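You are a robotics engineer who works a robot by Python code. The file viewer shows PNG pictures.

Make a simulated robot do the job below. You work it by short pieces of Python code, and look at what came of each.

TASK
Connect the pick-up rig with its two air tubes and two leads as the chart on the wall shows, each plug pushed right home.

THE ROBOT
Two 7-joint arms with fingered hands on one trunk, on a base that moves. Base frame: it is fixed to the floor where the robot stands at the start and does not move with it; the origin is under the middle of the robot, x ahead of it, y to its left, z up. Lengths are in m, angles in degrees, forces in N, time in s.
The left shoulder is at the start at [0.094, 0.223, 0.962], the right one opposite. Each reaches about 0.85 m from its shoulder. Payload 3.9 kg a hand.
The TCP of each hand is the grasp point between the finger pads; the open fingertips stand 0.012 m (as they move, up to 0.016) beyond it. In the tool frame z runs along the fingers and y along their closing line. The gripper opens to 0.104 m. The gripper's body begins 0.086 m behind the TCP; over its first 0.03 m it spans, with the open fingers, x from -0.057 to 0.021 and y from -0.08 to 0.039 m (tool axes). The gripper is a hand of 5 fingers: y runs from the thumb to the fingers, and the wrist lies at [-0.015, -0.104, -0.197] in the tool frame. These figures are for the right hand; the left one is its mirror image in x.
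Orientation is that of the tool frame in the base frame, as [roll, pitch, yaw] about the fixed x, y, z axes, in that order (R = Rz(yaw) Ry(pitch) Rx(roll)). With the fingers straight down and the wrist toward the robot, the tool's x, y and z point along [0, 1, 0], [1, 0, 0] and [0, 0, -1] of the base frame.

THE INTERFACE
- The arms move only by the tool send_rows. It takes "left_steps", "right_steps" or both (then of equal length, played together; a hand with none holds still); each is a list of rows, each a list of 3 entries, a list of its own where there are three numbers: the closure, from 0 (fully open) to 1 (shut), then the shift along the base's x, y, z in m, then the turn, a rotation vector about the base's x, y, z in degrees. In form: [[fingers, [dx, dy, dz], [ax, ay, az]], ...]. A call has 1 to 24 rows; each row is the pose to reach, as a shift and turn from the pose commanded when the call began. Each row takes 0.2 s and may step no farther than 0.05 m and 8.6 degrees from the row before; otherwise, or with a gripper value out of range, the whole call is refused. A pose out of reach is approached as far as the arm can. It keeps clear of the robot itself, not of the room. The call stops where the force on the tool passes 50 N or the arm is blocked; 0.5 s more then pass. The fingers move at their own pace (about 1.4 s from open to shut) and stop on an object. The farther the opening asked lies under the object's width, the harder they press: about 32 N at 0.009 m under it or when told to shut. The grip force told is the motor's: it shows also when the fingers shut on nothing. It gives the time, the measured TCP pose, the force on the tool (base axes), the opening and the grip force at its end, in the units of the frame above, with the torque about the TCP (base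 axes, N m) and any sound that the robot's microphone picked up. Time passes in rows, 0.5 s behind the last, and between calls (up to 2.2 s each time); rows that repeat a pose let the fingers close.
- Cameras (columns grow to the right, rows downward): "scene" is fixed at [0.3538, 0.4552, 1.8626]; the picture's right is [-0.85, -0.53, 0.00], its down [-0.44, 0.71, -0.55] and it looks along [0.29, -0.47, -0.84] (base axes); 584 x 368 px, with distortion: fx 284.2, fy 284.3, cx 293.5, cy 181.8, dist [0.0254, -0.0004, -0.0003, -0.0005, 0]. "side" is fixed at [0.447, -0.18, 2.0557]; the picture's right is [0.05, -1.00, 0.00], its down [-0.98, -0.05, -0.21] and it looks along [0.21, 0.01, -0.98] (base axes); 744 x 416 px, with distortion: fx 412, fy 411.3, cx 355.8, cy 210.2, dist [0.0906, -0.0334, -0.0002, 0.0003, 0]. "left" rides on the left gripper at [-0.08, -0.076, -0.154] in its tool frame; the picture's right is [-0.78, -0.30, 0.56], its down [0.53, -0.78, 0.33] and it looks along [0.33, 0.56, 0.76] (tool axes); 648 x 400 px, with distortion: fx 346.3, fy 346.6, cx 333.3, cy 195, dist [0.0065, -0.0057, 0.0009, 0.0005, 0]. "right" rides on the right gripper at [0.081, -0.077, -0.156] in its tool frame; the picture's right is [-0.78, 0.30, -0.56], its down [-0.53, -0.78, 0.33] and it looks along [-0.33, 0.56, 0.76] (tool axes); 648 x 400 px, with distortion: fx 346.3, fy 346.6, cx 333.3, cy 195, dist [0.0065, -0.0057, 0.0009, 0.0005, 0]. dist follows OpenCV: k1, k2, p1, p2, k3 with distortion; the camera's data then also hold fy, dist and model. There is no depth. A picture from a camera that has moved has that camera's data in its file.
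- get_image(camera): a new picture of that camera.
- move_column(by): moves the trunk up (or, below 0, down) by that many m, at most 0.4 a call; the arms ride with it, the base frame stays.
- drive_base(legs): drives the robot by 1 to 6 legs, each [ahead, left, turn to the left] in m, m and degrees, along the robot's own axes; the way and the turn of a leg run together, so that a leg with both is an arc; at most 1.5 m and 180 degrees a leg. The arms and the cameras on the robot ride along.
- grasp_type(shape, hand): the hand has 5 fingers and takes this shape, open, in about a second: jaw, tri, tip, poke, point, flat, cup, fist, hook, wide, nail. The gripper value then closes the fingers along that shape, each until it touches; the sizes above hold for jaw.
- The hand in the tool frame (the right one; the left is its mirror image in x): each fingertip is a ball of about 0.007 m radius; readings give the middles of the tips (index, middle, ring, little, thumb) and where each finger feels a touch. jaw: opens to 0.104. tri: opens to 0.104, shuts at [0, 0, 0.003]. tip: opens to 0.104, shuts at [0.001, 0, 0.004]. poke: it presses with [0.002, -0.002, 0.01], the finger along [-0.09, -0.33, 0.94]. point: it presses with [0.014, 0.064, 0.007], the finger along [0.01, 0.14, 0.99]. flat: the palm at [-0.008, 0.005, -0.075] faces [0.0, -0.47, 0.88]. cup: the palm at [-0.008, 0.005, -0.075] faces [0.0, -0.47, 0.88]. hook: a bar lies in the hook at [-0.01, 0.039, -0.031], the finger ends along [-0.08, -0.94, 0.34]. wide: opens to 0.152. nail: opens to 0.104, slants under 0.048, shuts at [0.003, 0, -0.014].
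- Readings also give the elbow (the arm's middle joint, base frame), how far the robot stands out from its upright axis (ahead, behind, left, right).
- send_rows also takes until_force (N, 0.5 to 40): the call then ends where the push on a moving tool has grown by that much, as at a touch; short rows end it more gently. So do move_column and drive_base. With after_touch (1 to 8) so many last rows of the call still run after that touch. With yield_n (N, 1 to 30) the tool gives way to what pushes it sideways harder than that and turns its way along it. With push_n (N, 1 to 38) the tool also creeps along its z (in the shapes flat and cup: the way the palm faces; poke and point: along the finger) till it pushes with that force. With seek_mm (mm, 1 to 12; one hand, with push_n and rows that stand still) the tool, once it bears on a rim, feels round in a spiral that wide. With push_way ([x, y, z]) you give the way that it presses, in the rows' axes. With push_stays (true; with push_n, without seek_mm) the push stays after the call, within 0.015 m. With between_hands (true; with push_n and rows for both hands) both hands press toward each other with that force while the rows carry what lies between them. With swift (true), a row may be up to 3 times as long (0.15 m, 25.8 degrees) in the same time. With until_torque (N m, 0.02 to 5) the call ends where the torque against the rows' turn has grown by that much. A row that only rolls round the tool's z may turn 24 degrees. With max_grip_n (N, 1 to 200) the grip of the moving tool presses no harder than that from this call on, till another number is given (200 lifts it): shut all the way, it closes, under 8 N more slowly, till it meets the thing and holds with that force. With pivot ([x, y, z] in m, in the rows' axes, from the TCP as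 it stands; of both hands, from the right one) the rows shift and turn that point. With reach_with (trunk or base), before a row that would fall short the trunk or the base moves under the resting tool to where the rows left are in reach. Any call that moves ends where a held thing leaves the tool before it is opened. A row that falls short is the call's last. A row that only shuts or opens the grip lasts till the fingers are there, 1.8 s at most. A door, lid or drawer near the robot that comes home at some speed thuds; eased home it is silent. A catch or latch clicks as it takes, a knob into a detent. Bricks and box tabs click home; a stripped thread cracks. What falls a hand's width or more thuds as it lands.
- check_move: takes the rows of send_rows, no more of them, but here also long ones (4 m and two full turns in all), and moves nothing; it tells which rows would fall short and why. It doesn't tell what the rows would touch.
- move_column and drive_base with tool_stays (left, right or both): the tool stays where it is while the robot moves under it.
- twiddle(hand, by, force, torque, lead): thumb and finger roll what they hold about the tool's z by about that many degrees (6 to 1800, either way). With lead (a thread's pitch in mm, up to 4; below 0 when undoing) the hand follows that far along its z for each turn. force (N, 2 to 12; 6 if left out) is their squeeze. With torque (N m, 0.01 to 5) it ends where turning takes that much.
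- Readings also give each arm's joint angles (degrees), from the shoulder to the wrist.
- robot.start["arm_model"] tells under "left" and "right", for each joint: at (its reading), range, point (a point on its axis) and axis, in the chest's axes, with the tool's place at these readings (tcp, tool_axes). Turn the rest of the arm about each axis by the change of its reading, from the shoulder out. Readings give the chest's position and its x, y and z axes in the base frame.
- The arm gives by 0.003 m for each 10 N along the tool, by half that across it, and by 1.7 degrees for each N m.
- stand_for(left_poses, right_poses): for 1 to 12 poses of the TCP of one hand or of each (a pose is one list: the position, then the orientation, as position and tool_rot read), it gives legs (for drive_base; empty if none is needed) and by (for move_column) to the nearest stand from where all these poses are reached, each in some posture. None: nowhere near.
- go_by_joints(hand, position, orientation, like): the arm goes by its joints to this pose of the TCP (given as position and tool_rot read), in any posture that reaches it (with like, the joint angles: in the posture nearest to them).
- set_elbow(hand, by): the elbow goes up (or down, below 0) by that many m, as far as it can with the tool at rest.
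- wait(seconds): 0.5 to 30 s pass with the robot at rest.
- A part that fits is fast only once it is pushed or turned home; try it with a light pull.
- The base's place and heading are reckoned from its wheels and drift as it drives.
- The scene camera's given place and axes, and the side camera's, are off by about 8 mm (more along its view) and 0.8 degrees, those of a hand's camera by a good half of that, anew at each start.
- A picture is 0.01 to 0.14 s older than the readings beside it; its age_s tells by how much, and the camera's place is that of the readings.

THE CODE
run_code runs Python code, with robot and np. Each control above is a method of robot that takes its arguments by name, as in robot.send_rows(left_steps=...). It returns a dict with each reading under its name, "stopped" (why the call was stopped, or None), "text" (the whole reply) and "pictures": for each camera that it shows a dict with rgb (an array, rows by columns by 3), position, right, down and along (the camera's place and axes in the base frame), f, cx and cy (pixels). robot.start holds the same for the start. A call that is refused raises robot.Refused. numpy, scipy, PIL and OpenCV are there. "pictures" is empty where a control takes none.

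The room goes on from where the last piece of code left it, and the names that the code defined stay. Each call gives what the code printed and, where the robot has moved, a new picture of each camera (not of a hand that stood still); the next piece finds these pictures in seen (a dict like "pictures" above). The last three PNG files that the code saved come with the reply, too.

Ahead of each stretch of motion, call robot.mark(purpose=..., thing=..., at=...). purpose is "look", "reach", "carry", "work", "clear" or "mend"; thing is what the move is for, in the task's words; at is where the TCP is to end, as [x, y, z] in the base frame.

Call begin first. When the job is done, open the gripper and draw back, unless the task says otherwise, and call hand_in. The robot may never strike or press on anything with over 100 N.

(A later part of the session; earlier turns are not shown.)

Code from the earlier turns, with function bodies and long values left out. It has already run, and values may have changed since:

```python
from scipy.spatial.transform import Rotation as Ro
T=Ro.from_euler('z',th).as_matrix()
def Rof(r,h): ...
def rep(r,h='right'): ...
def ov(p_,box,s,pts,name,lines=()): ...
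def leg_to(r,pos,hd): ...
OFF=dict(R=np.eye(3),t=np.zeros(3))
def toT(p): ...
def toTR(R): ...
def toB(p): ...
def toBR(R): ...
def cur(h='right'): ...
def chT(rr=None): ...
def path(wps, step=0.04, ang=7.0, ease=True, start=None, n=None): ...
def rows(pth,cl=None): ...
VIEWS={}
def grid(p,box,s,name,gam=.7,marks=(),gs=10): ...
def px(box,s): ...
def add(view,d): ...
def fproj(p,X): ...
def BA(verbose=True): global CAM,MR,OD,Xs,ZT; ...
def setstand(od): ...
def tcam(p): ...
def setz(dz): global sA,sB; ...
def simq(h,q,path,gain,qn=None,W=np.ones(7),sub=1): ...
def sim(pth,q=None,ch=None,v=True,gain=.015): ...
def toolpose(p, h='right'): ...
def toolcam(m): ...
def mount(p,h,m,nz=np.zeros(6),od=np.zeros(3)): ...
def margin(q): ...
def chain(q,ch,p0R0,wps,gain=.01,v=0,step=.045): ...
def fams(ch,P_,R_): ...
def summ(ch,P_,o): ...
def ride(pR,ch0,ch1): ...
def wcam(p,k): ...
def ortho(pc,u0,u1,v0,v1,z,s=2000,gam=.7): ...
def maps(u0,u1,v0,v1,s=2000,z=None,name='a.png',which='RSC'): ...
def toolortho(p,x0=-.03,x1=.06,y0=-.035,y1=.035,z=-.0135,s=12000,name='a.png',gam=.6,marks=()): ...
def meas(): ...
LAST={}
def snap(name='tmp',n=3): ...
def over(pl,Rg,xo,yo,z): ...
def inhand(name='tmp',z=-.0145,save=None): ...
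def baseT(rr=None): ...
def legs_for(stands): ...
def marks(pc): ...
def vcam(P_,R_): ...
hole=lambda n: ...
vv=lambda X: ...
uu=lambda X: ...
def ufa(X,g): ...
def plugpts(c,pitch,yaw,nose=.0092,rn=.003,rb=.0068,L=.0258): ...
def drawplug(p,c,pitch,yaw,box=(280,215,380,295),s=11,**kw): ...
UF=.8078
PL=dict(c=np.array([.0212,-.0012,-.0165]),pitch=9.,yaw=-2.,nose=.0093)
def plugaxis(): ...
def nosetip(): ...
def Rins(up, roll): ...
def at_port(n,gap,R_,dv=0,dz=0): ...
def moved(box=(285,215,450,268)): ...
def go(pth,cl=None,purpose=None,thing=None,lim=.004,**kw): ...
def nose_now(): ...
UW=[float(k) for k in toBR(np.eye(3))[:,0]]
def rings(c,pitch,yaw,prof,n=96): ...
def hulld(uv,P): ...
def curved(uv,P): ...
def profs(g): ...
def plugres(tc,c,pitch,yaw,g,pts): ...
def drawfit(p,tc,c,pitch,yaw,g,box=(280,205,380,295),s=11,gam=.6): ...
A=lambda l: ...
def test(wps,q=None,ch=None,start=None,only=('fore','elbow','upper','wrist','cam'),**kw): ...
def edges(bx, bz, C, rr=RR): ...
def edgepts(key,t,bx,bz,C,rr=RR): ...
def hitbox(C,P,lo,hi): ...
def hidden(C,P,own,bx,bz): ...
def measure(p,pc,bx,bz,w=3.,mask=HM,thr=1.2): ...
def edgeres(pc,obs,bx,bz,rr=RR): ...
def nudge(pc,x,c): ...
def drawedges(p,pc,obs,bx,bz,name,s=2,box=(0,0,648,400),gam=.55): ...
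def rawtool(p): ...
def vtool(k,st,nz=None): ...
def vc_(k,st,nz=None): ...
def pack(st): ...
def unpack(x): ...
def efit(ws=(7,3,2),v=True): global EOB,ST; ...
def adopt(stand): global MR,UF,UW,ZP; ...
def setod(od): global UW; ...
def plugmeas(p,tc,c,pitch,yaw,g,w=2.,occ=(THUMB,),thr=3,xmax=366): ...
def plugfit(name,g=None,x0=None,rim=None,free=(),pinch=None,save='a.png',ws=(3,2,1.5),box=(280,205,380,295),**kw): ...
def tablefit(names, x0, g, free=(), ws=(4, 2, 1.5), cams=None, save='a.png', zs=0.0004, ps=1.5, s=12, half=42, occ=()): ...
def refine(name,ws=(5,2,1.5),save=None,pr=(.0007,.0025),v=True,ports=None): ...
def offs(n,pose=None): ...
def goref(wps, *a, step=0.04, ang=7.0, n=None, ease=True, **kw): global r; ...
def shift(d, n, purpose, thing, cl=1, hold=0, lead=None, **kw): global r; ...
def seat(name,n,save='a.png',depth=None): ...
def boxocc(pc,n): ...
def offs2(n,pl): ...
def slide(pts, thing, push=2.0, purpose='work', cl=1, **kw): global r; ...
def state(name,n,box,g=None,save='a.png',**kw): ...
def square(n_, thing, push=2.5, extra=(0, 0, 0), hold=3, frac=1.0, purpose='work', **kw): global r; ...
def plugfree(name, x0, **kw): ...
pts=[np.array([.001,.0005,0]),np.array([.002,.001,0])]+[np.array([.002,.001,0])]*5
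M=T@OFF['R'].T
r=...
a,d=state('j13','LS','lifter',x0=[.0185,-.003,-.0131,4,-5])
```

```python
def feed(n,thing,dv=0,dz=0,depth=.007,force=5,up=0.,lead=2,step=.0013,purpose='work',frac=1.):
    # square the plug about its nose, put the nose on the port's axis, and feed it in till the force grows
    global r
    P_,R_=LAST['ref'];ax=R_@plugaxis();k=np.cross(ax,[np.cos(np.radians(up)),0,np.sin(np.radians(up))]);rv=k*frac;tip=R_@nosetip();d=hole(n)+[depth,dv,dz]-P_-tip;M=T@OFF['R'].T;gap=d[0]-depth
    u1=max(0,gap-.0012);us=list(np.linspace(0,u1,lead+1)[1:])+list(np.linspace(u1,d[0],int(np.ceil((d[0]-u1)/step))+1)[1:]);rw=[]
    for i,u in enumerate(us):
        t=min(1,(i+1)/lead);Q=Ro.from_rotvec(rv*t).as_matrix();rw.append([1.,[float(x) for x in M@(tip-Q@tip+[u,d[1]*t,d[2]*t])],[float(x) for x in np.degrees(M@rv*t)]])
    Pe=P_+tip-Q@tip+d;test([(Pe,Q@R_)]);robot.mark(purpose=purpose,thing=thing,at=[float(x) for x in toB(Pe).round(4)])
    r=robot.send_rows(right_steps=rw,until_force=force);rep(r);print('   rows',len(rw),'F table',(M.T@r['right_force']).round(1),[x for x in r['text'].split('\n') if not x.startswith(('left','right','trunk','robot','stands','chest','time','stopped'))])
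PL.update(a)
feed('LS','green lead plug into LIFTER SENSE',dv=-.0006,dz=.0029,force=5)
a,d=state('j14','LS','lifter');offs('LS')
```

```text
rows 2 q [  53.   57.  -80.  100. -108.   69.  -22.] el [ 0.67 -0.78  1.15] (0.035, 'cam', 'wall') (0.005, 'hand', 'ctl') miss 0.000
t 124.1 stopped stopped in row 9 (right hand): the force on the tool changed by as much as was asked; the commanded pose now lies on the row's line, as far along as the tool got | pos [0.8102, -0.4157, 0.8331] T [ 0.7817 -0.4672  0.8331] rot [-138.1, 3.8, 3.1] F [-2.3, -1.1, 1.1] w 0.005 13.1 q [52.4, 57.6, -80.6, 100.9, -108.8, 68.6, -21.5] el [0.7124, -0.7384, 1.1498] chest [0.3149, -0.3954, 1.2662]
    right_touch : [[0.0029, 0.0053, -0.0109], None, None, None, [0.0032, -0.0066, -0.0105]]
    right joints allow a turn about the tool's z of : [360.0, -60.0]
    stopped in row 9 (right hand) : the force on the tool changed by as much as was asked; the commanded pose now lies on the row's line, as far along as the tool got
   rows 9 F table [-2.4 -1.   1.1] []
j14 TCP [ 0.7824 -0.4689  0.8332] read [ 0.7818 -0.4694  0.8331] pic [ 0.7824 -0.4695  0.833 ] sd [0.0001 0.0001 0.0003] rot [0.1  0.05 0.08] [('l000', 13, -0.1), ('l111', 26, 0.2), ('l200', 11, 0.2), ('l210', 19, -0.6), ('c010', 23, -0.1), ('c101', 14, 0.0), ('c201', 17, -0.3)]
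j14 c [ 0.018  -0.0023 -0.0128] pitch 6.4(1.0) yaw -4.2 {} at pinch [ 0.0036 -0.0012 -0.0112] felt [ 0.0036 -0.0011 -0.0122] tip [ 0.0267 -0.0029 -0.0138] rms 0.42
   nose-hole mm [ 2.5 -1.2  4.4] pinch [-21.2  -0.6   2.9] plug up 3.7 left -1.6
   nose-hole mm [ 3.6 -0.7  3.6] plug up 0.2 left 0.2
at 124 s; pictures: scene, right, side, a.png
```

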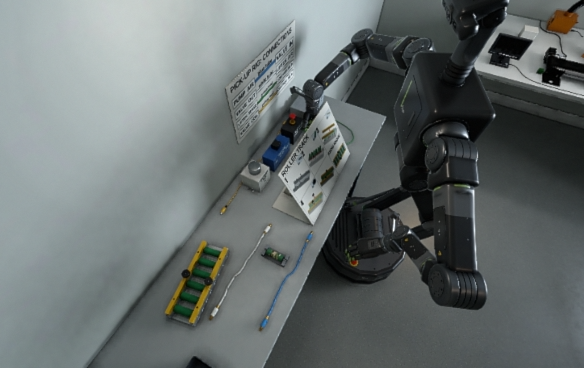

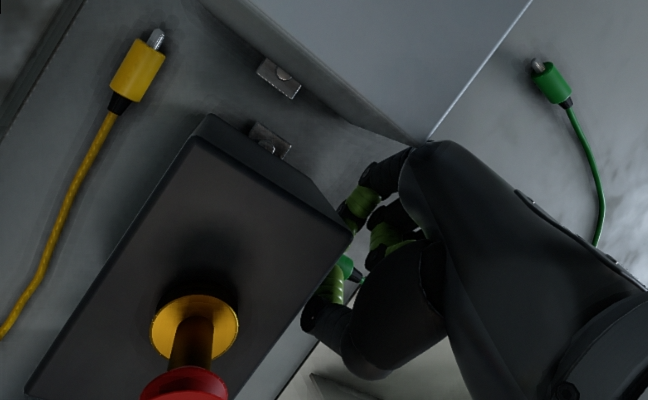

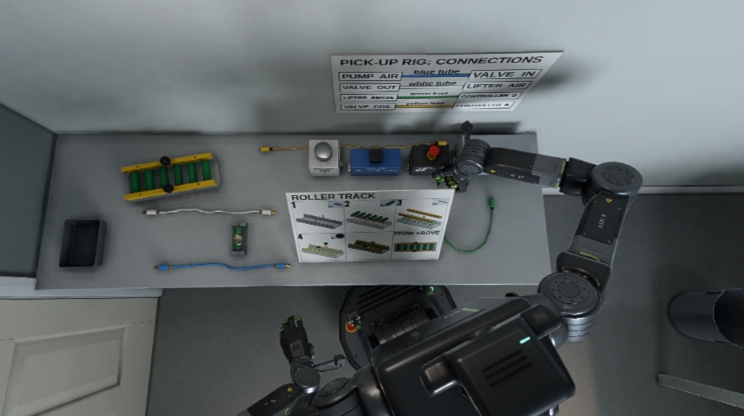

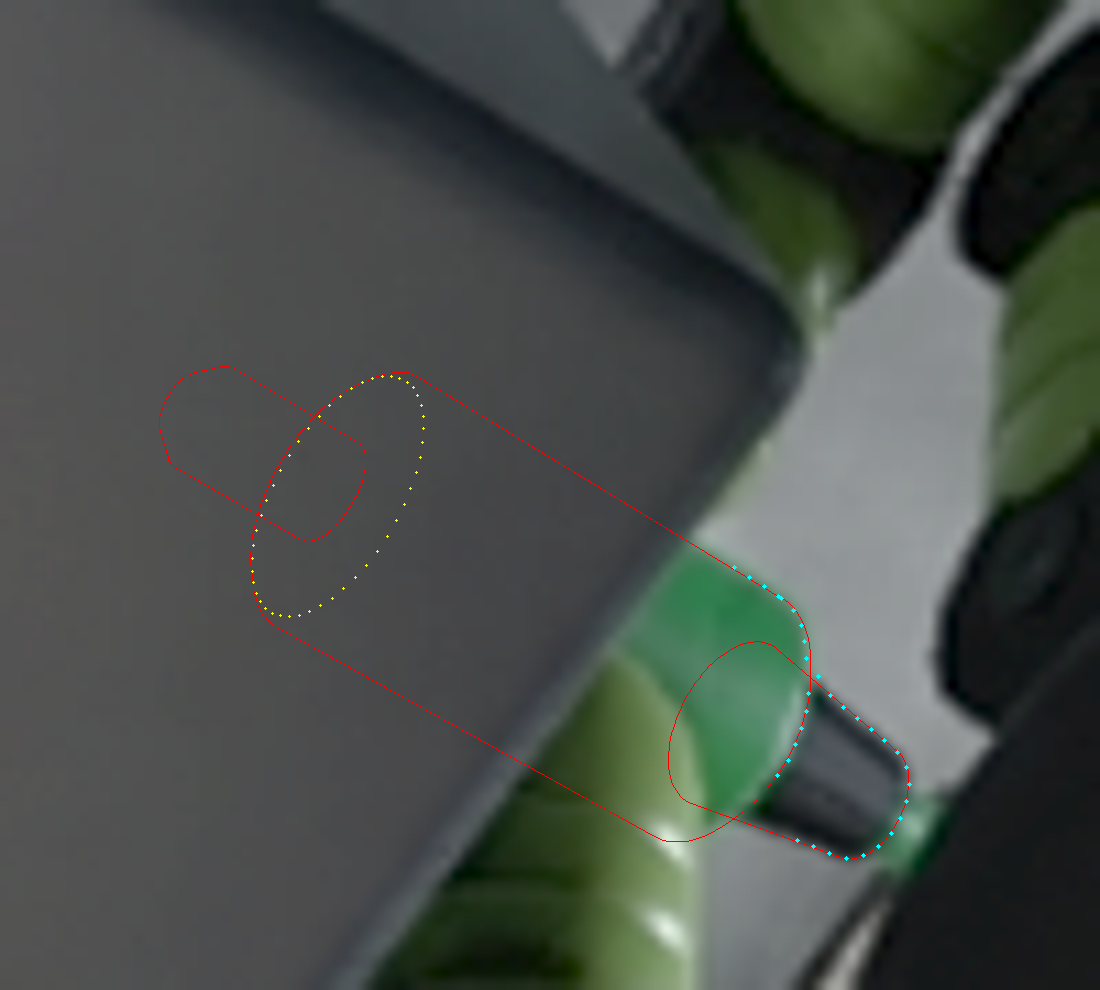

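```python
pts=[np.array([.001,-.0002,.0008]),np.array([.002,-.0003,.0014])]+[np.array([.002,-.0003,.0014])]*6
slide(pts,'green lead plug into LIFTER SENSE',push=14)
a,d=state('j15','LS','lifter',x0=[.0175,-.0023,-.0125,4,-4]);offs('LS')
```

```text
t 126.0 stopped None | pos [0.8144, -0.4138, 0.8329] T [ 0.786  -0.4655  0.8329] rot [-138.2, 3.9, 3.0] F [-16.2, -1.7, 1.6] w 0.0052 12.3 q [52.6, 57.1, -80.4, 99.4, -108.2, 68.8, -22.2] el [0.7184, -0.734, 1.1518] chest [0.3115, -0.395, 1.2667]
    left_mean force : [-0.08, 0.15, -0.25]
    right_mean force : [-12.31, -2.16, 0.63]
    right_touch : [[0.0026, 0.0062, -0.0106], None, None, None, [0.0035, -0.0071, -0.0097]]
    right joints allow a turn about the tool's z of : [360.0, -60.0]
   F table [-16.3  -0.7   1.6] []
j15 TCP [ 0.7868 -0.469   0.8327] read [ 0.7861 -0.4678  0.8329] pic [ 0.7866 -0.4685  0.8326] sd [0.0001 0.0001 0.0003] rot [-0.02 -0.87 -0.03] [('l000', 13, 0.0), ('l110', 26, 0.0), ('l200', 9, -0.3), ('l211', 20, 0.1), ('c010', 22, -0.2), ('c101', 13, 0.0), ('c201', 15, 0.1)]
j15 c [ 0.0158 -0.0017 -0.0115] pitch 6.0(1.2) yaw -5.3 {} at pinch [ 0.0031 -0.0005 -0.0102] felt [ 0.0031 -0.0005 -0.012 ] tip [ 0.0245 -0.0025 -0.0124] rms 0.56
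   nose-hole mm [ 4.5 -0.8  3.2] pinch [-17.   -0.6   1.3] plug up 5.0 left -0.7
   nose-hole mm [ 7.8 -0.9  3.6] plug up 1.1 left -0.1
at 126 s; pictures: scene, right, side, a.png
```

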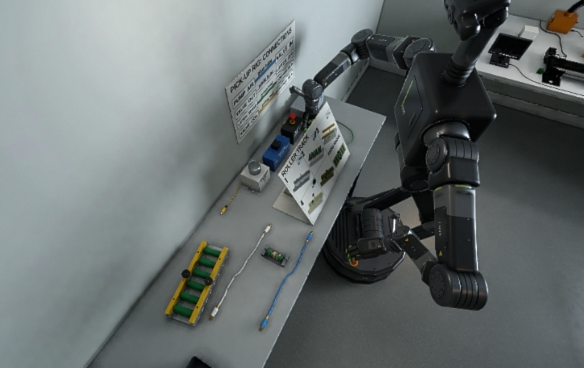

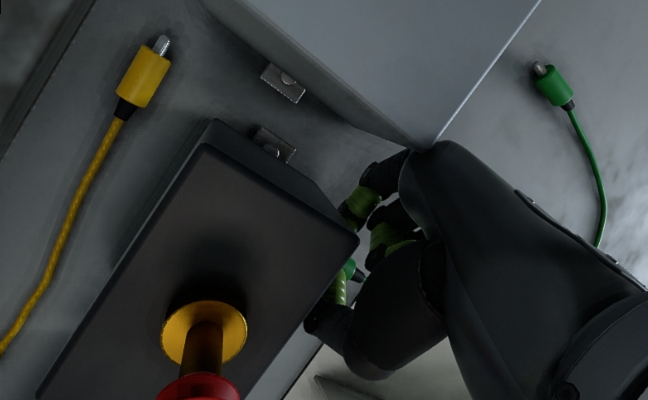

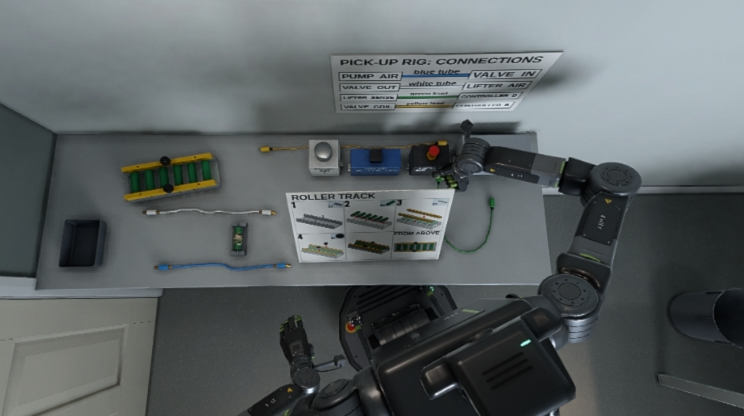

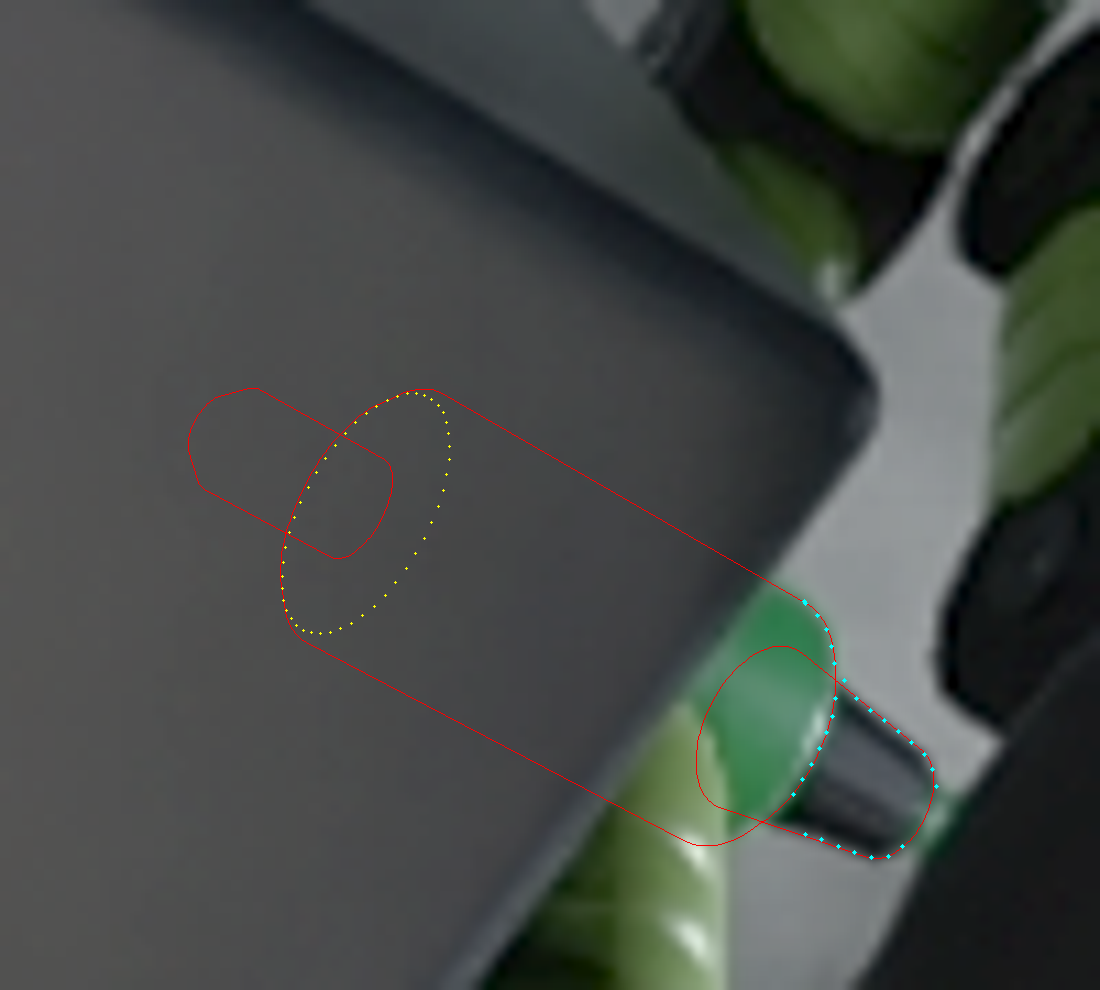

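```python
pts=[np.array([0,0,z]) for z in (.001,.002,.003,.003,.003,.003,.003)]
slide(pts,'green lead plug into LIFTER SENSE',push=15)
a,d=state('j16','LS','lifter',x0=[.0155,-.0017,-.011,2,-4]);offs('LS')
```

```text
t 127.5 stopped None | pos [0.8148, -0.4152, 0.8336] T [ 0.7863 -0.467   0.8336] rot [-138.1, 4.0, 2.6] F [-14.5, -0.9, -3.0] w 0.0052 13.2 q [52.6, 57.3, -80.3, 99.6, -108.0, 68.8, -22.2] el [0.7146, -0.7378, 1.1504] chest [0.3119, -0.395, 1.2667]
    left_mean force : [0.21, 0.44, 0.27]
    right_mean force : [-14.66, -1.98, -2.42]
    right_touch : [[0.0042, 0.0063, -0.0108], None, None, None, [0.0009, -0.0076, -0.0096]]
    right joints allow a turn about the tool's z of : [360.0, -70.0]
   F table [-14.5   0.   -3. ] []
j16 TCP [ 0.7874 -0.4691  0.8332] read [ 0.7864 -0.4692  0.8336] pic [ 0.7876 -0.4689  0.8336] sd [0.0001 0.0001 0.0004] rot [ 0.1  -1.14  0.05] [('l000', 13, -0.0), ('l110', 26, 0.1), ('l200', 9, -0.5), ('l211', 20, 0.0), ('c010', 21, -0.3), ('c101', 14, -0.0), ('c201', 14, 0.1)]
j16 c [ 0.016  -0.0013 -0.0099] pitch -0.3(1.9) yaw -3.1 {} at pinch [ 0.0029 -0.0006 -0.01  ] felt [ 0.0029 -0.0005 -0.0121] tip [ 0.0248 -0.0017 -0.0099] rms 0.95
   nose-hole mm [5.2 0.  1.4] pinch [-16.6  -0.6   1.8] plug up -1.0 left 1.5
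   nose-hole mm [ 8.3 -1.2  4.2] plug up 1.2 left -0.4
at 128 s; pictures: scene, side, a.png
```

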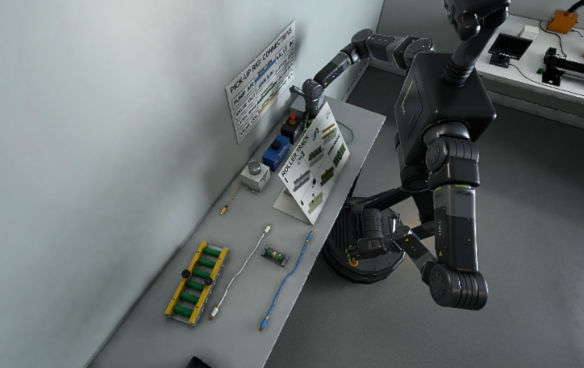

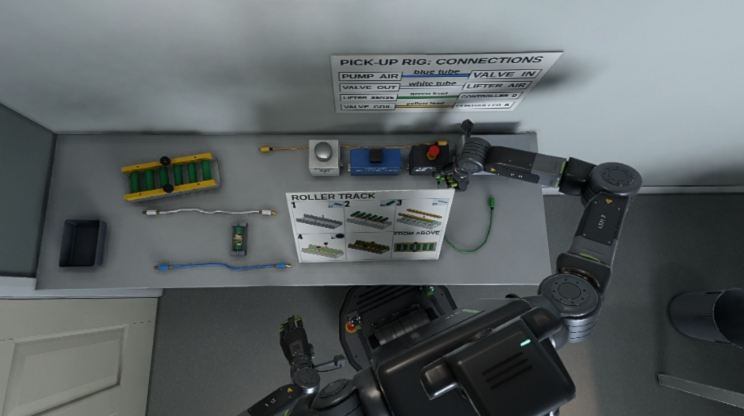

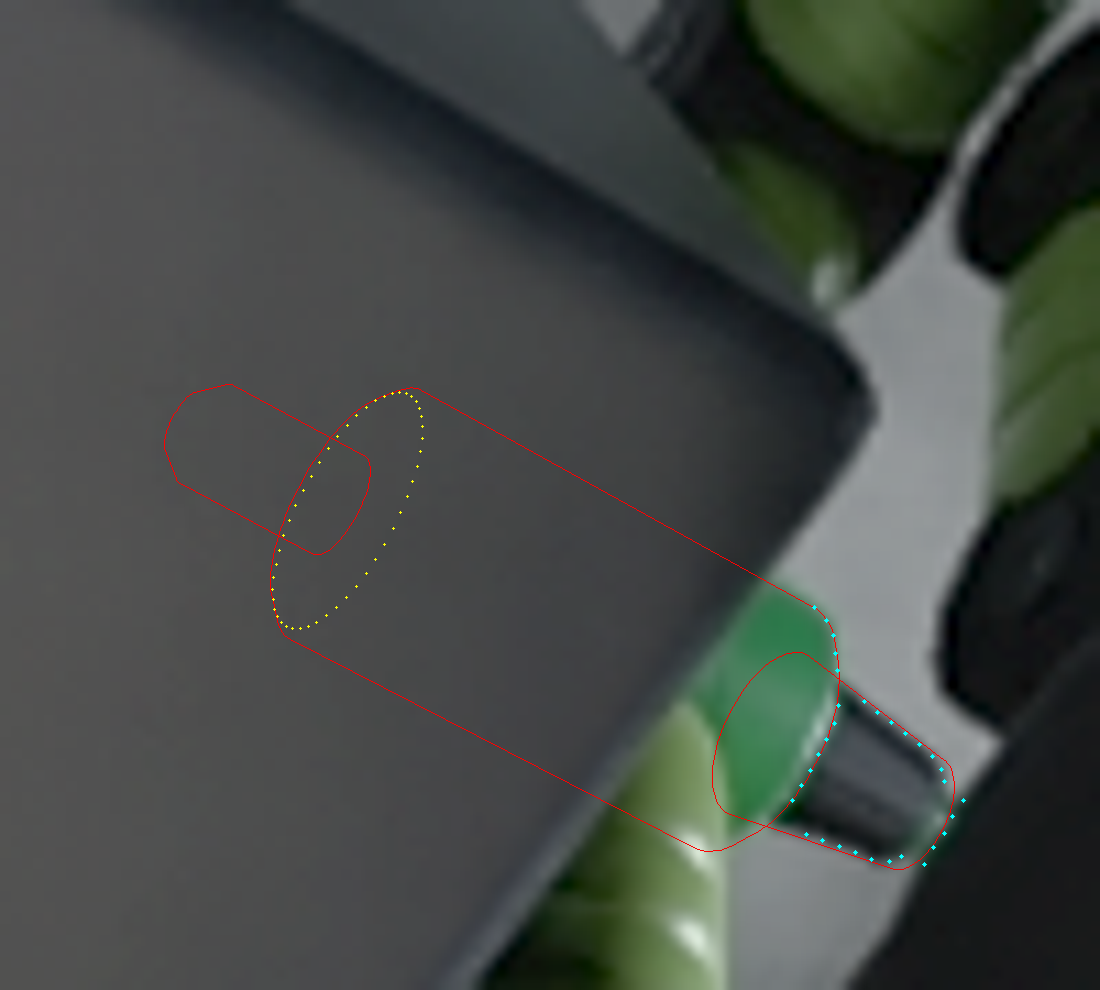

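```python
pts=[np.array([0,-.0003,-.0007]),np.array([0,-.0006,-.0014])]+[np.array([0,-.0006,-.0014])]*6
slide(pts,'green lead plug into LIFTER SENSE',push=22,max_grip_n=19)
a,d=state('j17','LS','lifter',x0=[.0155,-.0017,-.0105,3,-4]);offs('LS')
```

```text
t 129.3 stopped None | pos [0.817, -0.4135, 0.8325] T [ 0.7886 -0.4654  0.8325] rot [-138.3, 3.5, 1.7] F [-21.3, -3.2, 0.6] w 0.0055 18.9 q [52.6, 56.9, -80.3, 99.2, -108.5, 68.8, -21.2] el [0.7152, -0.7329, 1.1499] chest [0.3092, -0.3948, 1.266]
    left_mean force : [-0.08, -0.04, 0.03]
    right_mean force : [-21.36, -2.28, -0.39]
    right_touch : [[0.0013, 0.006, -0.0104], None, None, None, [-0.0004, -0.0072, -0.0094]]
    right joints allow a turn about the tool's z of : [360.0, -70.0]
   F table [-21.5  -1.9   0.6] []
j17 TCP [ 0.7886 -0.4693  0.8336] read [ 0.7887 -0.4676  0.8325] pic [ 0.7887 -0.4687  0.8326] sd [0.0001 0.0001 0.0004] rot [0.03 0.27 0.01] [('l000', 14, -0.1), ('l110', 25, -0.2), ('l200', 8, 0.1), ('l211', 10, 0.3), ('c010', 23, -0.3), ('c101', 13, -0.0), ('c201', 14, -0.3)]
j17 c [ 0.0147 -0.0026 -0.0125] pitch 4.0(1.4) yaw -7.0 {} at pinch [ 0.0011 -0.0009 -0.0115] felt [ 0.0011 -0.0009 -0.0116] tip [ 0.0234 -0.0036 -0.0131] rms 0.26
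   nose-hole mm [ 5.4 -1.2  5.1] pinch [-15.1  -1.4   3.7] plug up 3.9 left 0.7
   nose-hole mm [ 9.6 -1.8  4.1] plug up 0.3 left -1.3
at 129 s; pictures: scene, side, a.png
```

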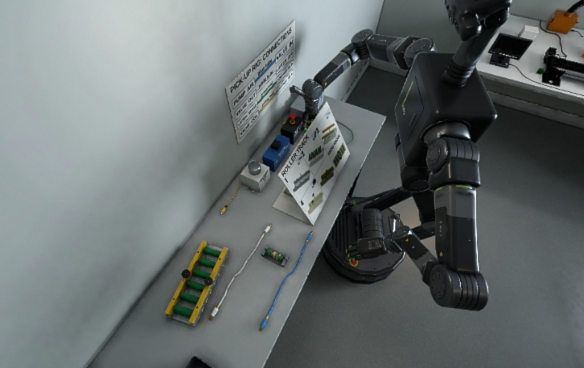

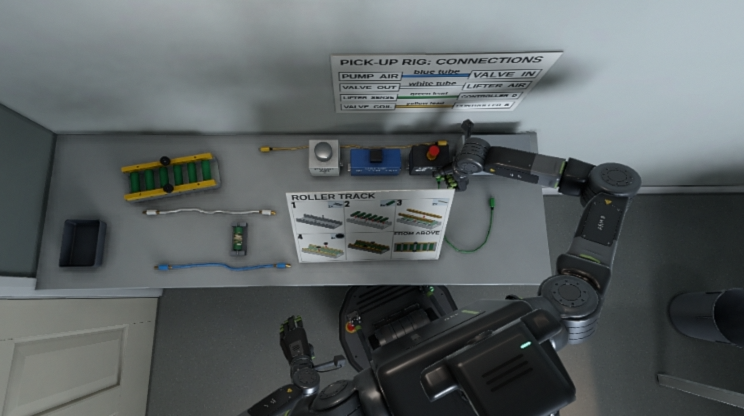

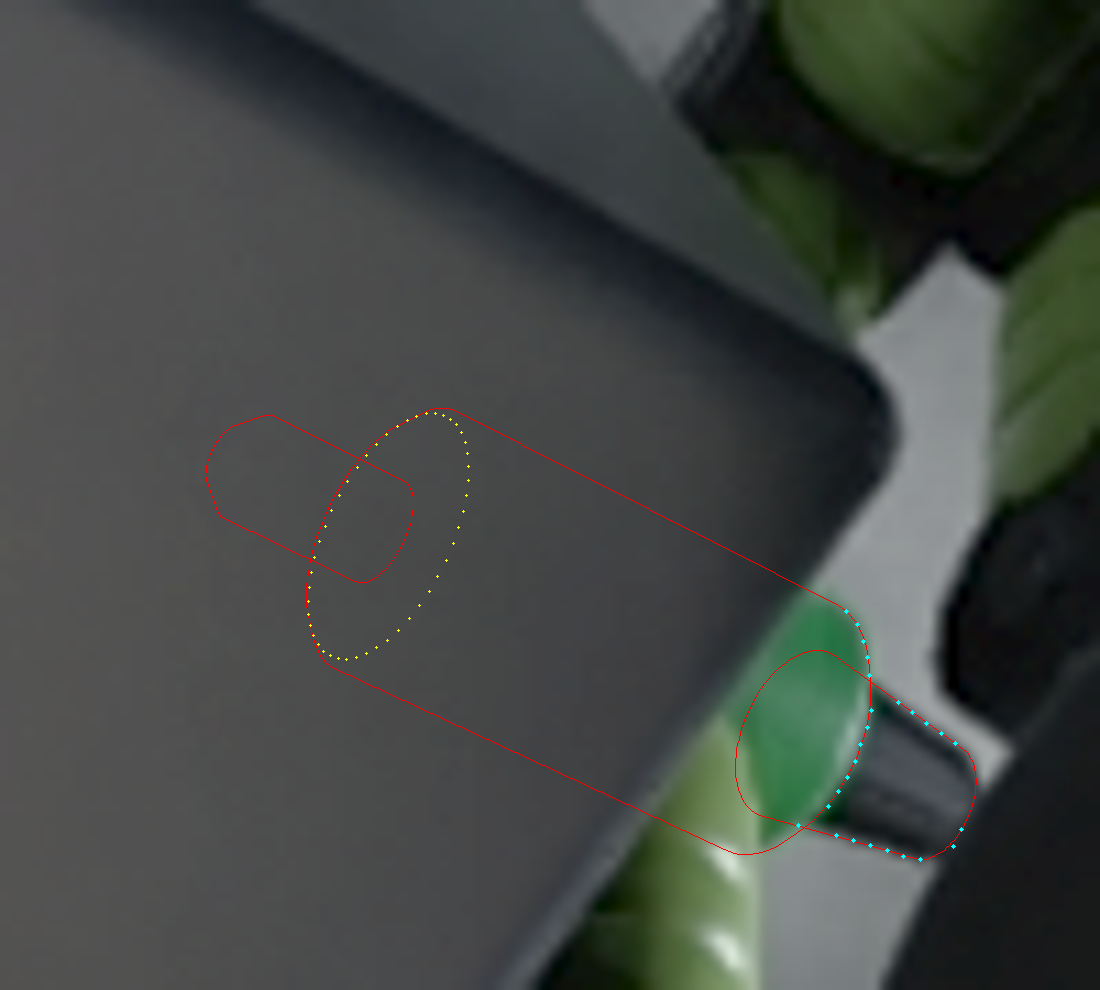

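```python
PL.update(a)
square(4,'green lead plug into LIFTER SENSE',push=11,extra=(0,-.0006,0),hold=4,frac=1.15)
a,d=state('j18','LS','lifter');offs('LS')
```

```text
rows 2 q [  53.   56.  -79.   95. -102.   71.  -25.] el [ 0.67 -0.78  1.15] (0.024, 'cam', 'wall') (-0.001, 'hand', 'lifter') miss 0.000
t 131.1 stopped None | pos [0.8146, -0.4143, 0.8349] T [ 0.7861 -0.4661  0.8349] rot [-138.1, 7.7, 0.7] F [-11.6, 0.4, -2.4] w 0.0055 18.9 q [52.9, 56.6, -79.4, 97.2, -103.5, 70.6, -23.2] el [0.7151, -0.728, 1.1495] chest [0.3124, -0.3946, 1.266]
    left_mean force : [0.06, -0.14, -0.07]
    right_mean force : [-10.96, 0.04, -3.37]
    right_touch : [[0.0007, 0.0059, -0.0101], None, None, None, [-0.0004, -0.0064, -0.0096]]
    right joints allow a turn about the tool's z of : [360.0, -230.0]
   F table [-11.6   1.1  -2.4] []
j18 TCP [ 0.7869 -0.4688  0.8364] read [ 0.7863 -0.4683  0.8349] pic [ 0.7871 -0.4687  0.8355] sd [0.0001 0.0001 0.0004] rot [-0.14 -0.37  0.18] [('l000', 15, 0.3), ('l110', 26, 0.1), ('l200', 10, 0.2), ('l211', 17, -0.2), ('c010', 23, -0.2), ('c101', 10, -0.1), ('c201', 15, -0.1)]
j18 c [ 0.0157 -0.0018 -0.0112] pitch 1.9(1.5) yaw -4.4 {} at pinch [ 0.0012 -0.0007 -0.0107] felt [ 0.0012 -0.0006 -0.0118] tip [ 0.0245 -0.0025 -0.0115] rms 0.65
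   nose-hole mm [ 5.  -0.9  4.3] pinch [-16.5  -0.7   5.4] plug up -3.0 left -0.6
   nose-hole mm [ 4.2 -1.1  6.4] plug up 0.3 left -0.1
at 131 s; pictures: scene, right, side, a.png
```

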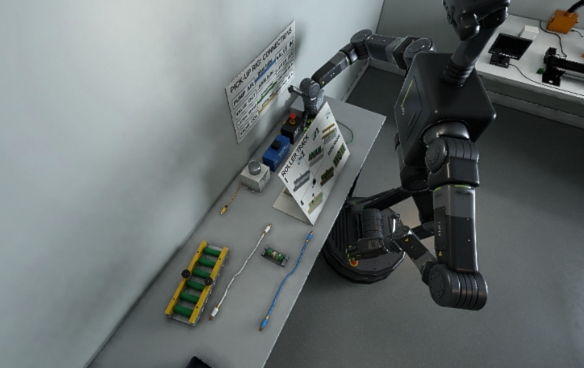

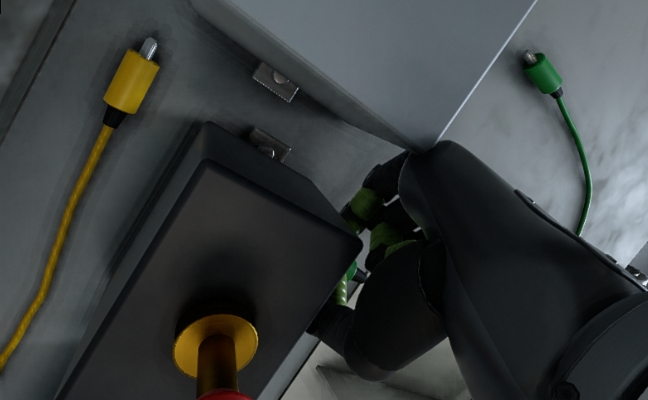

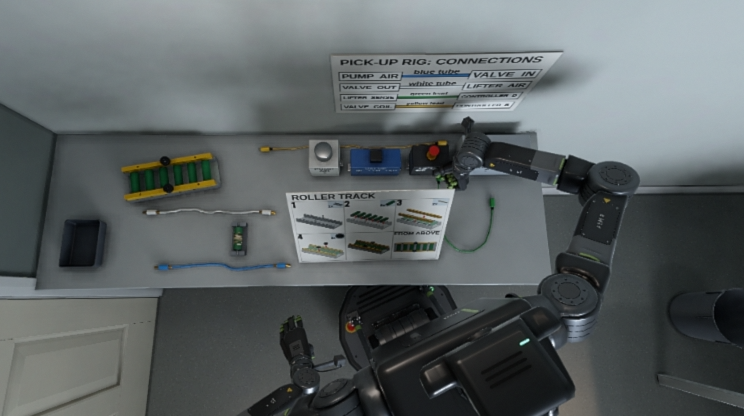

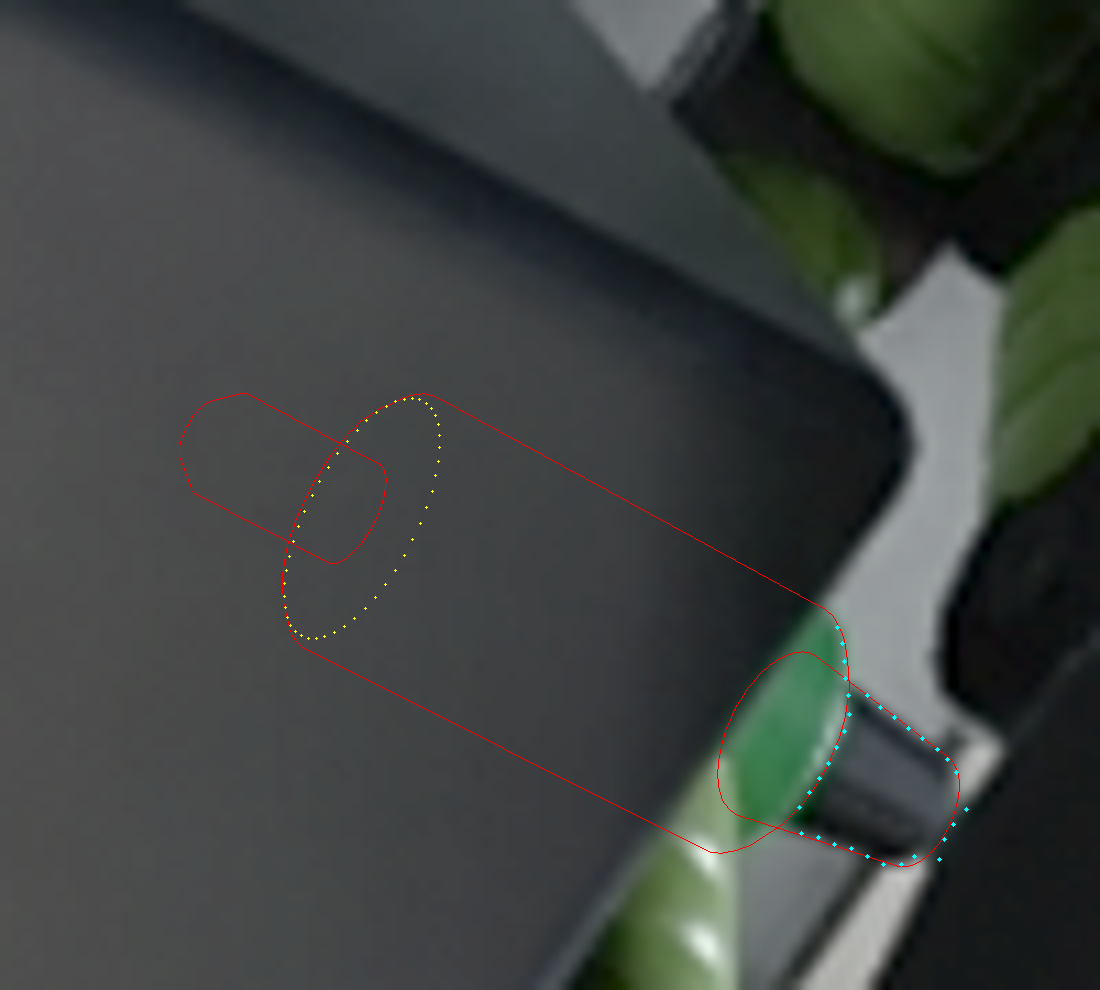

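```python
def line(k):
    rr_=VIEWS[k]['r'];M=T@OFF['R'].T;F=M.T@rr_['right_force'];tq=M.T@rr_['right_ft_torque'];P_,R_=VIEWS[k]['ref'];pin=R_@[.003,-.001,-.0105];tq2=tq-np.cross(pin,F)
    print(k,'F',F.round(1),'torque',tq.round(2),'about pinch',tq2.round(2),'line of push from pinch (v,z) mm',(np.array([-tq2[2],tq2[1]])/F[0]*1000).round(1),'ctrl corner in tool',(R_.T@(np.array([UF,-.5419,.8841])-P_)).round(3))
for k in('j8','j11','j12','j14','j15','j16','j17','j18'):line(k)
grid(VIEWS['j18'],(330,110,480,270),7,'a.png',gam=.5)
```

```text
j8 F [-3.7  1.8  1.9] torque [-0.06 -0.22 -0.22] about pinch [-0.04 -0.18 -0.21] line of push from pinch (v,z) mm [-56.1  48.3] ctrl corner in tool [ 0.018  0.022 -0.089]
j11 F [-2.7  0.1  0.1] torque [-0.02 -0.08 -0.03] about pinch [-0.02 -0.06 -0.01] line of push from pinch (v,z) mm [-5.1 20.9] ctrl corner in tool [ 0.019  0.016 -0.091]
j12 F [-14.2  -2.1   1.4] torque [-0.01 -0.27 -0.47] about pinch [-0.02 -0.15 -0.37] line of push from pinch (v,z) mm [-26.4  10.6] ctrl corner in tool [ 0.017  0.016 -0.092]
j14 F [-2.4 -1.   1.1] torque [-0.   -0.05 -0.02] about pinch [-0.   -0.03 -0.  ] line of push from pinch (v,z) mm [-0.7 11.2] ctrl corner in tool [ 0.022  0.019 -0.088]
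j15 F [-16.3  -0.7   1.6] torque [-0.02 -0.33 -0.43] about pinch [-0.02 -0.19 -0.33] line of push from pinch (v,z) mm [-20.   11.6] ctrl corner in tool [ 0.019  0.019 -0.088]
j16 F [-14.5   0.   -3. ] torque [ 0.17 -0.25 -0.49] about pinch [ 0.16 -0.14 -0.4 ] line of push from pinch (v,z) mm [-27.4   9.7] ctrl corner in tool [ 0.018  0.019 -0.087]
j17 F [-21.5  -1.9   0.6] torque [-0.13 -0.6  -0.94] about pinch [-0.14 -0.42 -0.8 ] line of push from pinch (v,z) mm [-37.2  19.7] ctrl corner in tool [ 0.018  0.019 -0.087]
j18 F [-11.6   1.1  -2.4] torque [-0.04 -0.6  -0.91] about pinch [-0.04 -0.51 -0.84] line of push from pinch (v,z) mm [-72.7  44.6] ctrl corner in tool [ 0.017  0.02  -0.086]
at 131 s; pictures: a.png
```

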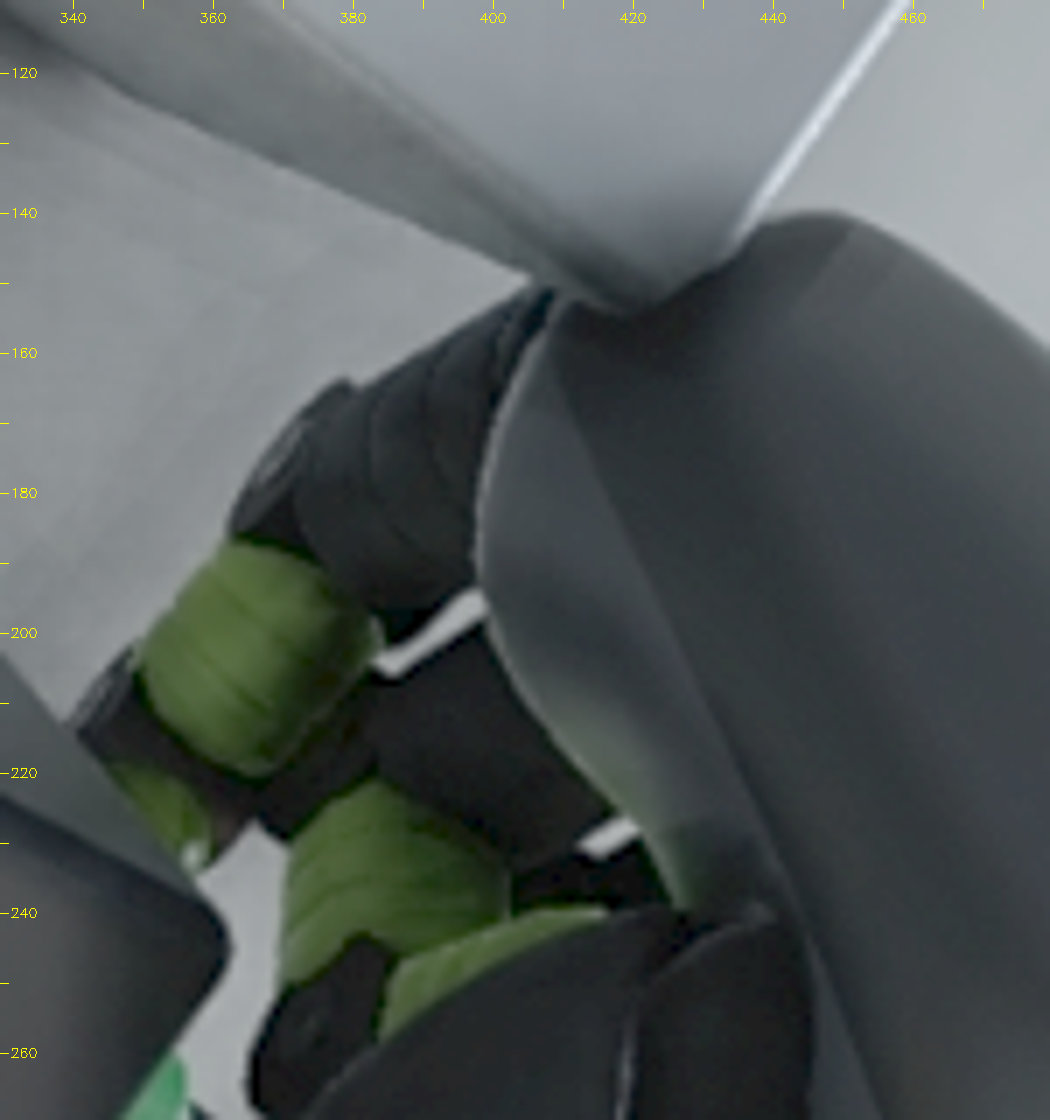

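```python
def about(rv,pt,n_,thing,extra=(0,0,0),hold=1,pre=0,purpose='work',cl=1.,**kw):
    # turn by rv (table frame, degrees) about the tool point pt
    global r
    P_,R_=LAST['ref'];tip=R_@np.array(pt);M=T@OFF['R'].T;rv=np.radians(rv);rw=[]
    for t in [0]*pre+list(np.arange(1,n_+1)/n_)+[1]*hold:
        Q=Ro.from_rotvec(rv*t).as_matrix();rw.append([cl,[float(x) for x in M@(tip-Q@tip+np.array(extra)*t)],[float(x) for x in np.degrees(M@rv*t)]])
    Pe=P_+tip-Q@tip+extra;test([(Pe,Q@R_)]);robot.mark(purpose=purpose,thing=thing,at=[float(x) for x in toB(Pe).round(4)])
    r=robot.send_rows(right_steps=rw,**kw);rep(r);print('   F table',(M.T@r['right_force']).round(1),[x for x in r['text'].split('\n') if not x.startswith(('left','right','trunk','robot','stands','chest','time'))])
P_,R_=LAST['ref'];print(R_.round(2))
about(R_[:,1]*10.5,[.001,-.0005,-.0105],5,'green lead plug into LIFTER SENSE',extra=R_[:,2]*.002,pre=1,purpose='mend',push_n=2.5,push_way=UW,max_grip_n=4)
a,d=state('j19','LS','lifter',x0=[.0165,-.0018,-.0095,-8,-3]);line('j19')
```

```text
[[ 0.99 -0.12 -0.06]
 [-0.05 -0.74  0.67]
 [-0.13 -0.66 -0.74]]
   rows 3 q [  51.   57.  -80.  104. -116.   68.   -8.] el [ 0.66 -0.78  1.15] (0.035, 'cam', 'wall') (0.002, 'hand', 'lifter') miss 0.000
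t 132.8 stopped None | pos [0.8173, -0.4149, 0.8347] T [ 0.7888 -0.4668  0.8347] rot [-138.9, 0.6, -5.0] F [-1.1, -1.1, -0.5] w 0.0064 4.0 q [51.7, 57.6, -80.3, 103.5, -114.2, 69.0, -9.6] el [0.7132, -0.7361, 1.1508] chest [0.3146, -0.3955, 1.2656]
    right_touch : [[0.0023, 0.0058, -0.0097], None, None, None, [-0.0025, -0.0071, -0.0087]]
    right joints allow a turn about the tool's z of : [360.0, -50.0]
   F table [-1.2 -1.  -0.5] []
j19 TCP [ 0.7895 -0.4695  0.835 ] read [ 0.789  -0.4691  0.8347] pic [ 0.7898 -0.4695  0.8348] sd [0.0001 0.0001 0.0003] rot [-0.05 -0.52  0.07] [('l000', 13, -0.1), ('l111', 24, -0.2), ('l200', 11, -0.1), ('l210', 20, 0.5), ('c010', 21, -0.0), ('c101', 13, -0.0), ('c201', 20, 0.1), ('c211', 18, -0.0)]
j19 c [ 0.0157 -0.0026 -0.0101] pitch -3.1(1.8) yaw -5.0 {} at pinch [ 0.0015 -0.0014 -0.0109] felt [ 0.0015 -0.0013 -0.0116] tip [ 0.0244 -0.0034 -0.0097] rms 0.56
   nose-hole mm [ 5.8 -2.   5.4] pinch [-15.6  -1.    5.1] plug up 0.8 left -2.7
j19 F [-1.2 -1.  -0.5] torque [-0.01 -0.01 -0.05] about pinch [-0.02 -0.   -0.04] line of push from pinch (v,z) mm [-34.5   0.3] ctrl corner in tool [ 0.028  0.02  -0.082]
at 133 s; pictures: scene, right, side, a.png
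```

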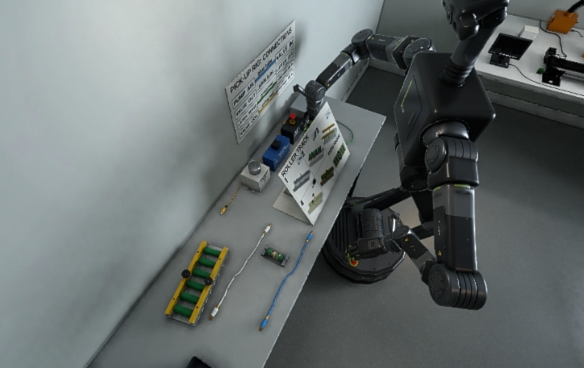

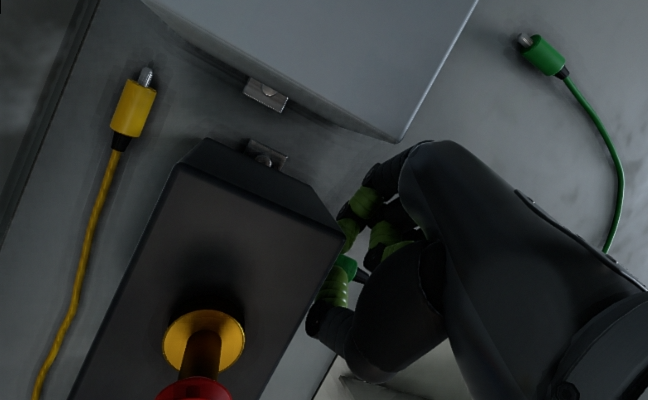

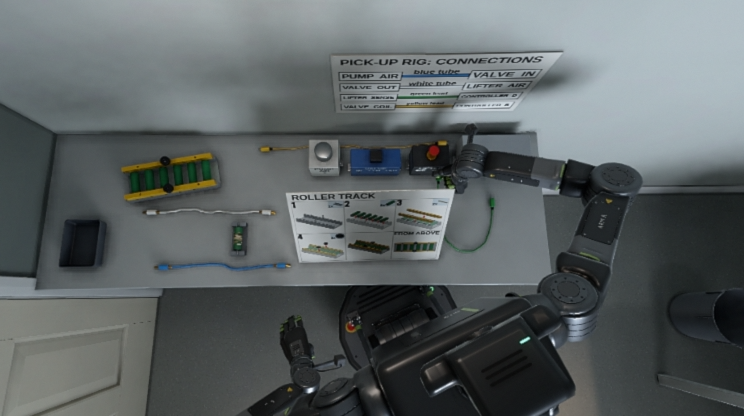

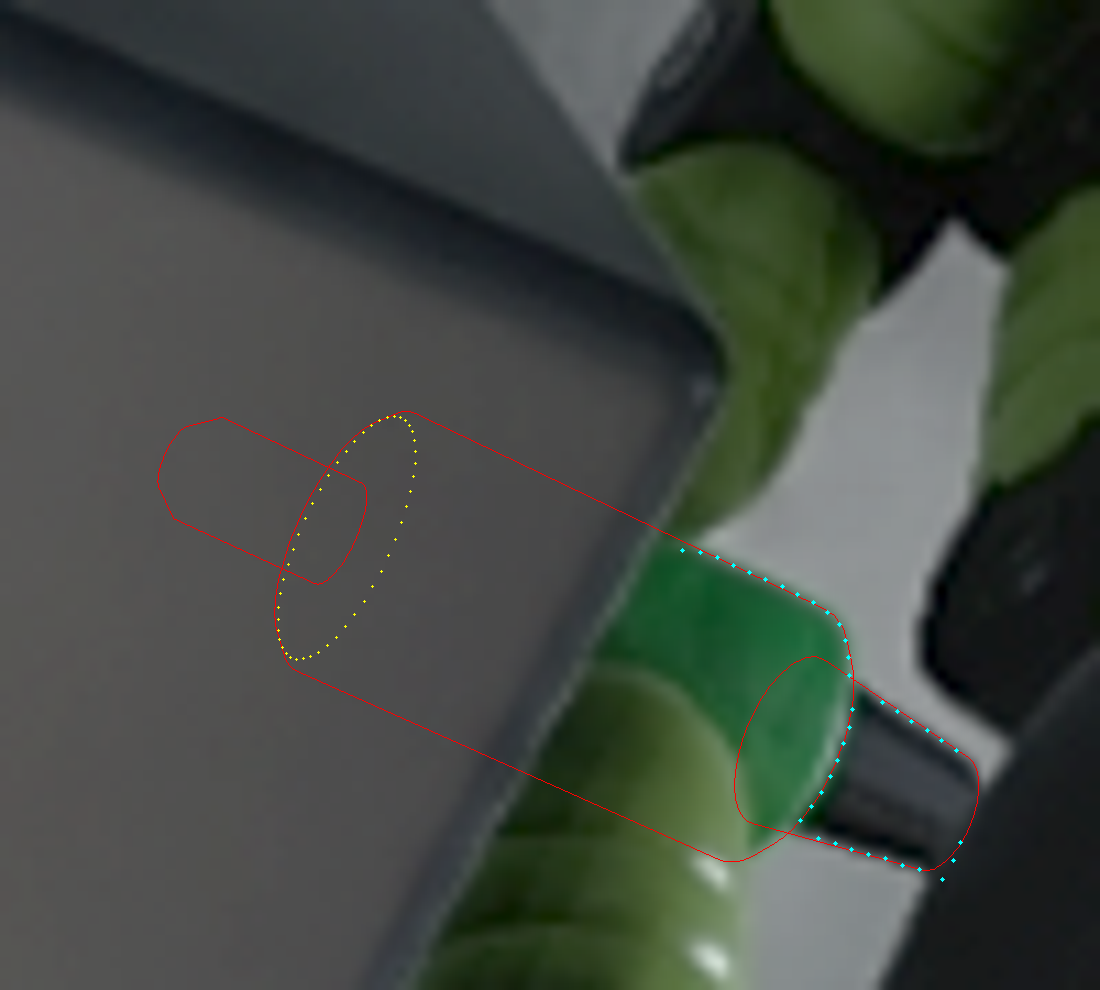

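```python
P_,R_=LAST['ref'];M=T@OFF['R'].T;d=R_[:,2]*.004+[-.0025,0,0]
robot.mark(purpose='mend',thing='green lead plug in LIFTER SENSE',at=[float(k) for k in toB(P_+d).round(4)])
r=robot.send_rows(right_steps=[[c_,[float(k) for k in M@d*t],[0,0,0]] for c_,t in((.87,0),(.87,.6),(.87,1),(1.,1))],max_grip_n=18);rep(r)
a,d=state('j20','LS','lifter',x0=[.018,-.002,-.0135,-3,-3]);line('j20');print(r['text'][-300:])
```

```text
t 135.4 stopped None | pos [0.8166, -0.4114, 0.8319] T [ 0.7883 -0.4633  0.8319] rot [-138.9, 0.6, -5.0] F [-0.9, 0.0, 0.9] w 0.0078 18.0 q [51.5, 56.9, -80.4, 103.1, -114.6, 68.8, -9.2] el [0.7159, -0.7344, 1.1502] chest [0.3147, -0.3953, 1.2656]
    right_touch : [[0.0009, 0.0068, -0.0104], None, None, None, [0.0016, -0.0071, -0.0101]]
    right joints allow a turn about the tool's z of : [360.0, -50.0]
j20 TCP [ 0.7881 -0.4657  0.8317] read [ 0.7885 -0.4655  0.8319] pic [ 0.7892 -0.4655  0.8318] sd [0.0001 0.0001 0.0003] rot [0.02 0.04 0.07] [('l000', 14, -0.1), ('l111', 24, -0.2), ('l200', 12, 0.2), ('l210', 9, -0.1), ('c010', 22, -0.0), ('c101', 12, -0.0), ('c201', 20, -0.1), ('c211', 9, 0.1)]
j20 c [ 0.0154 -0.0005 -0.0097] pitch -11.8(4.2) yaw -1.9 {} at pinch [ 0.002  -0.0001 -0.0125] felt [ 0.002  -0.0002 -0.012 ] tip [ 0.024  -0.0008 -0.0079] rms 0.78
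   nose-hole mm [ 4.   1.1 -1.2] pinch [-17.    0.9   1.9] plug up -8.2 left 0.7
j20 F [-0.9  0.1  0.9] torque [0.   0.01 0.  ] about pinch [0.01 0.02 0.01] line of push from pinch (v,z) mm [  6.4 -21.8] ctrl corner in tool [ 0.03   0.02  -0.087]
n about the tool's z of: [360.0, -50.0]
trunk travel left (down, up): [-0.38, 0.011]
robot x, y, heading: [0.3406, -0.3807, 27.9]
stands out: [0.426, 0.311, 0.604, 0.558]
chest position: [0.3147, -0.3953, 1.2656]
chest axes: [[0.8841, 0.4673, -0.0002], [-0.4673, 0.8841, -0.0003], [0.0, 0.0004, 1.0]]
at 135 s; pictures: scene, right, side, a.png
```

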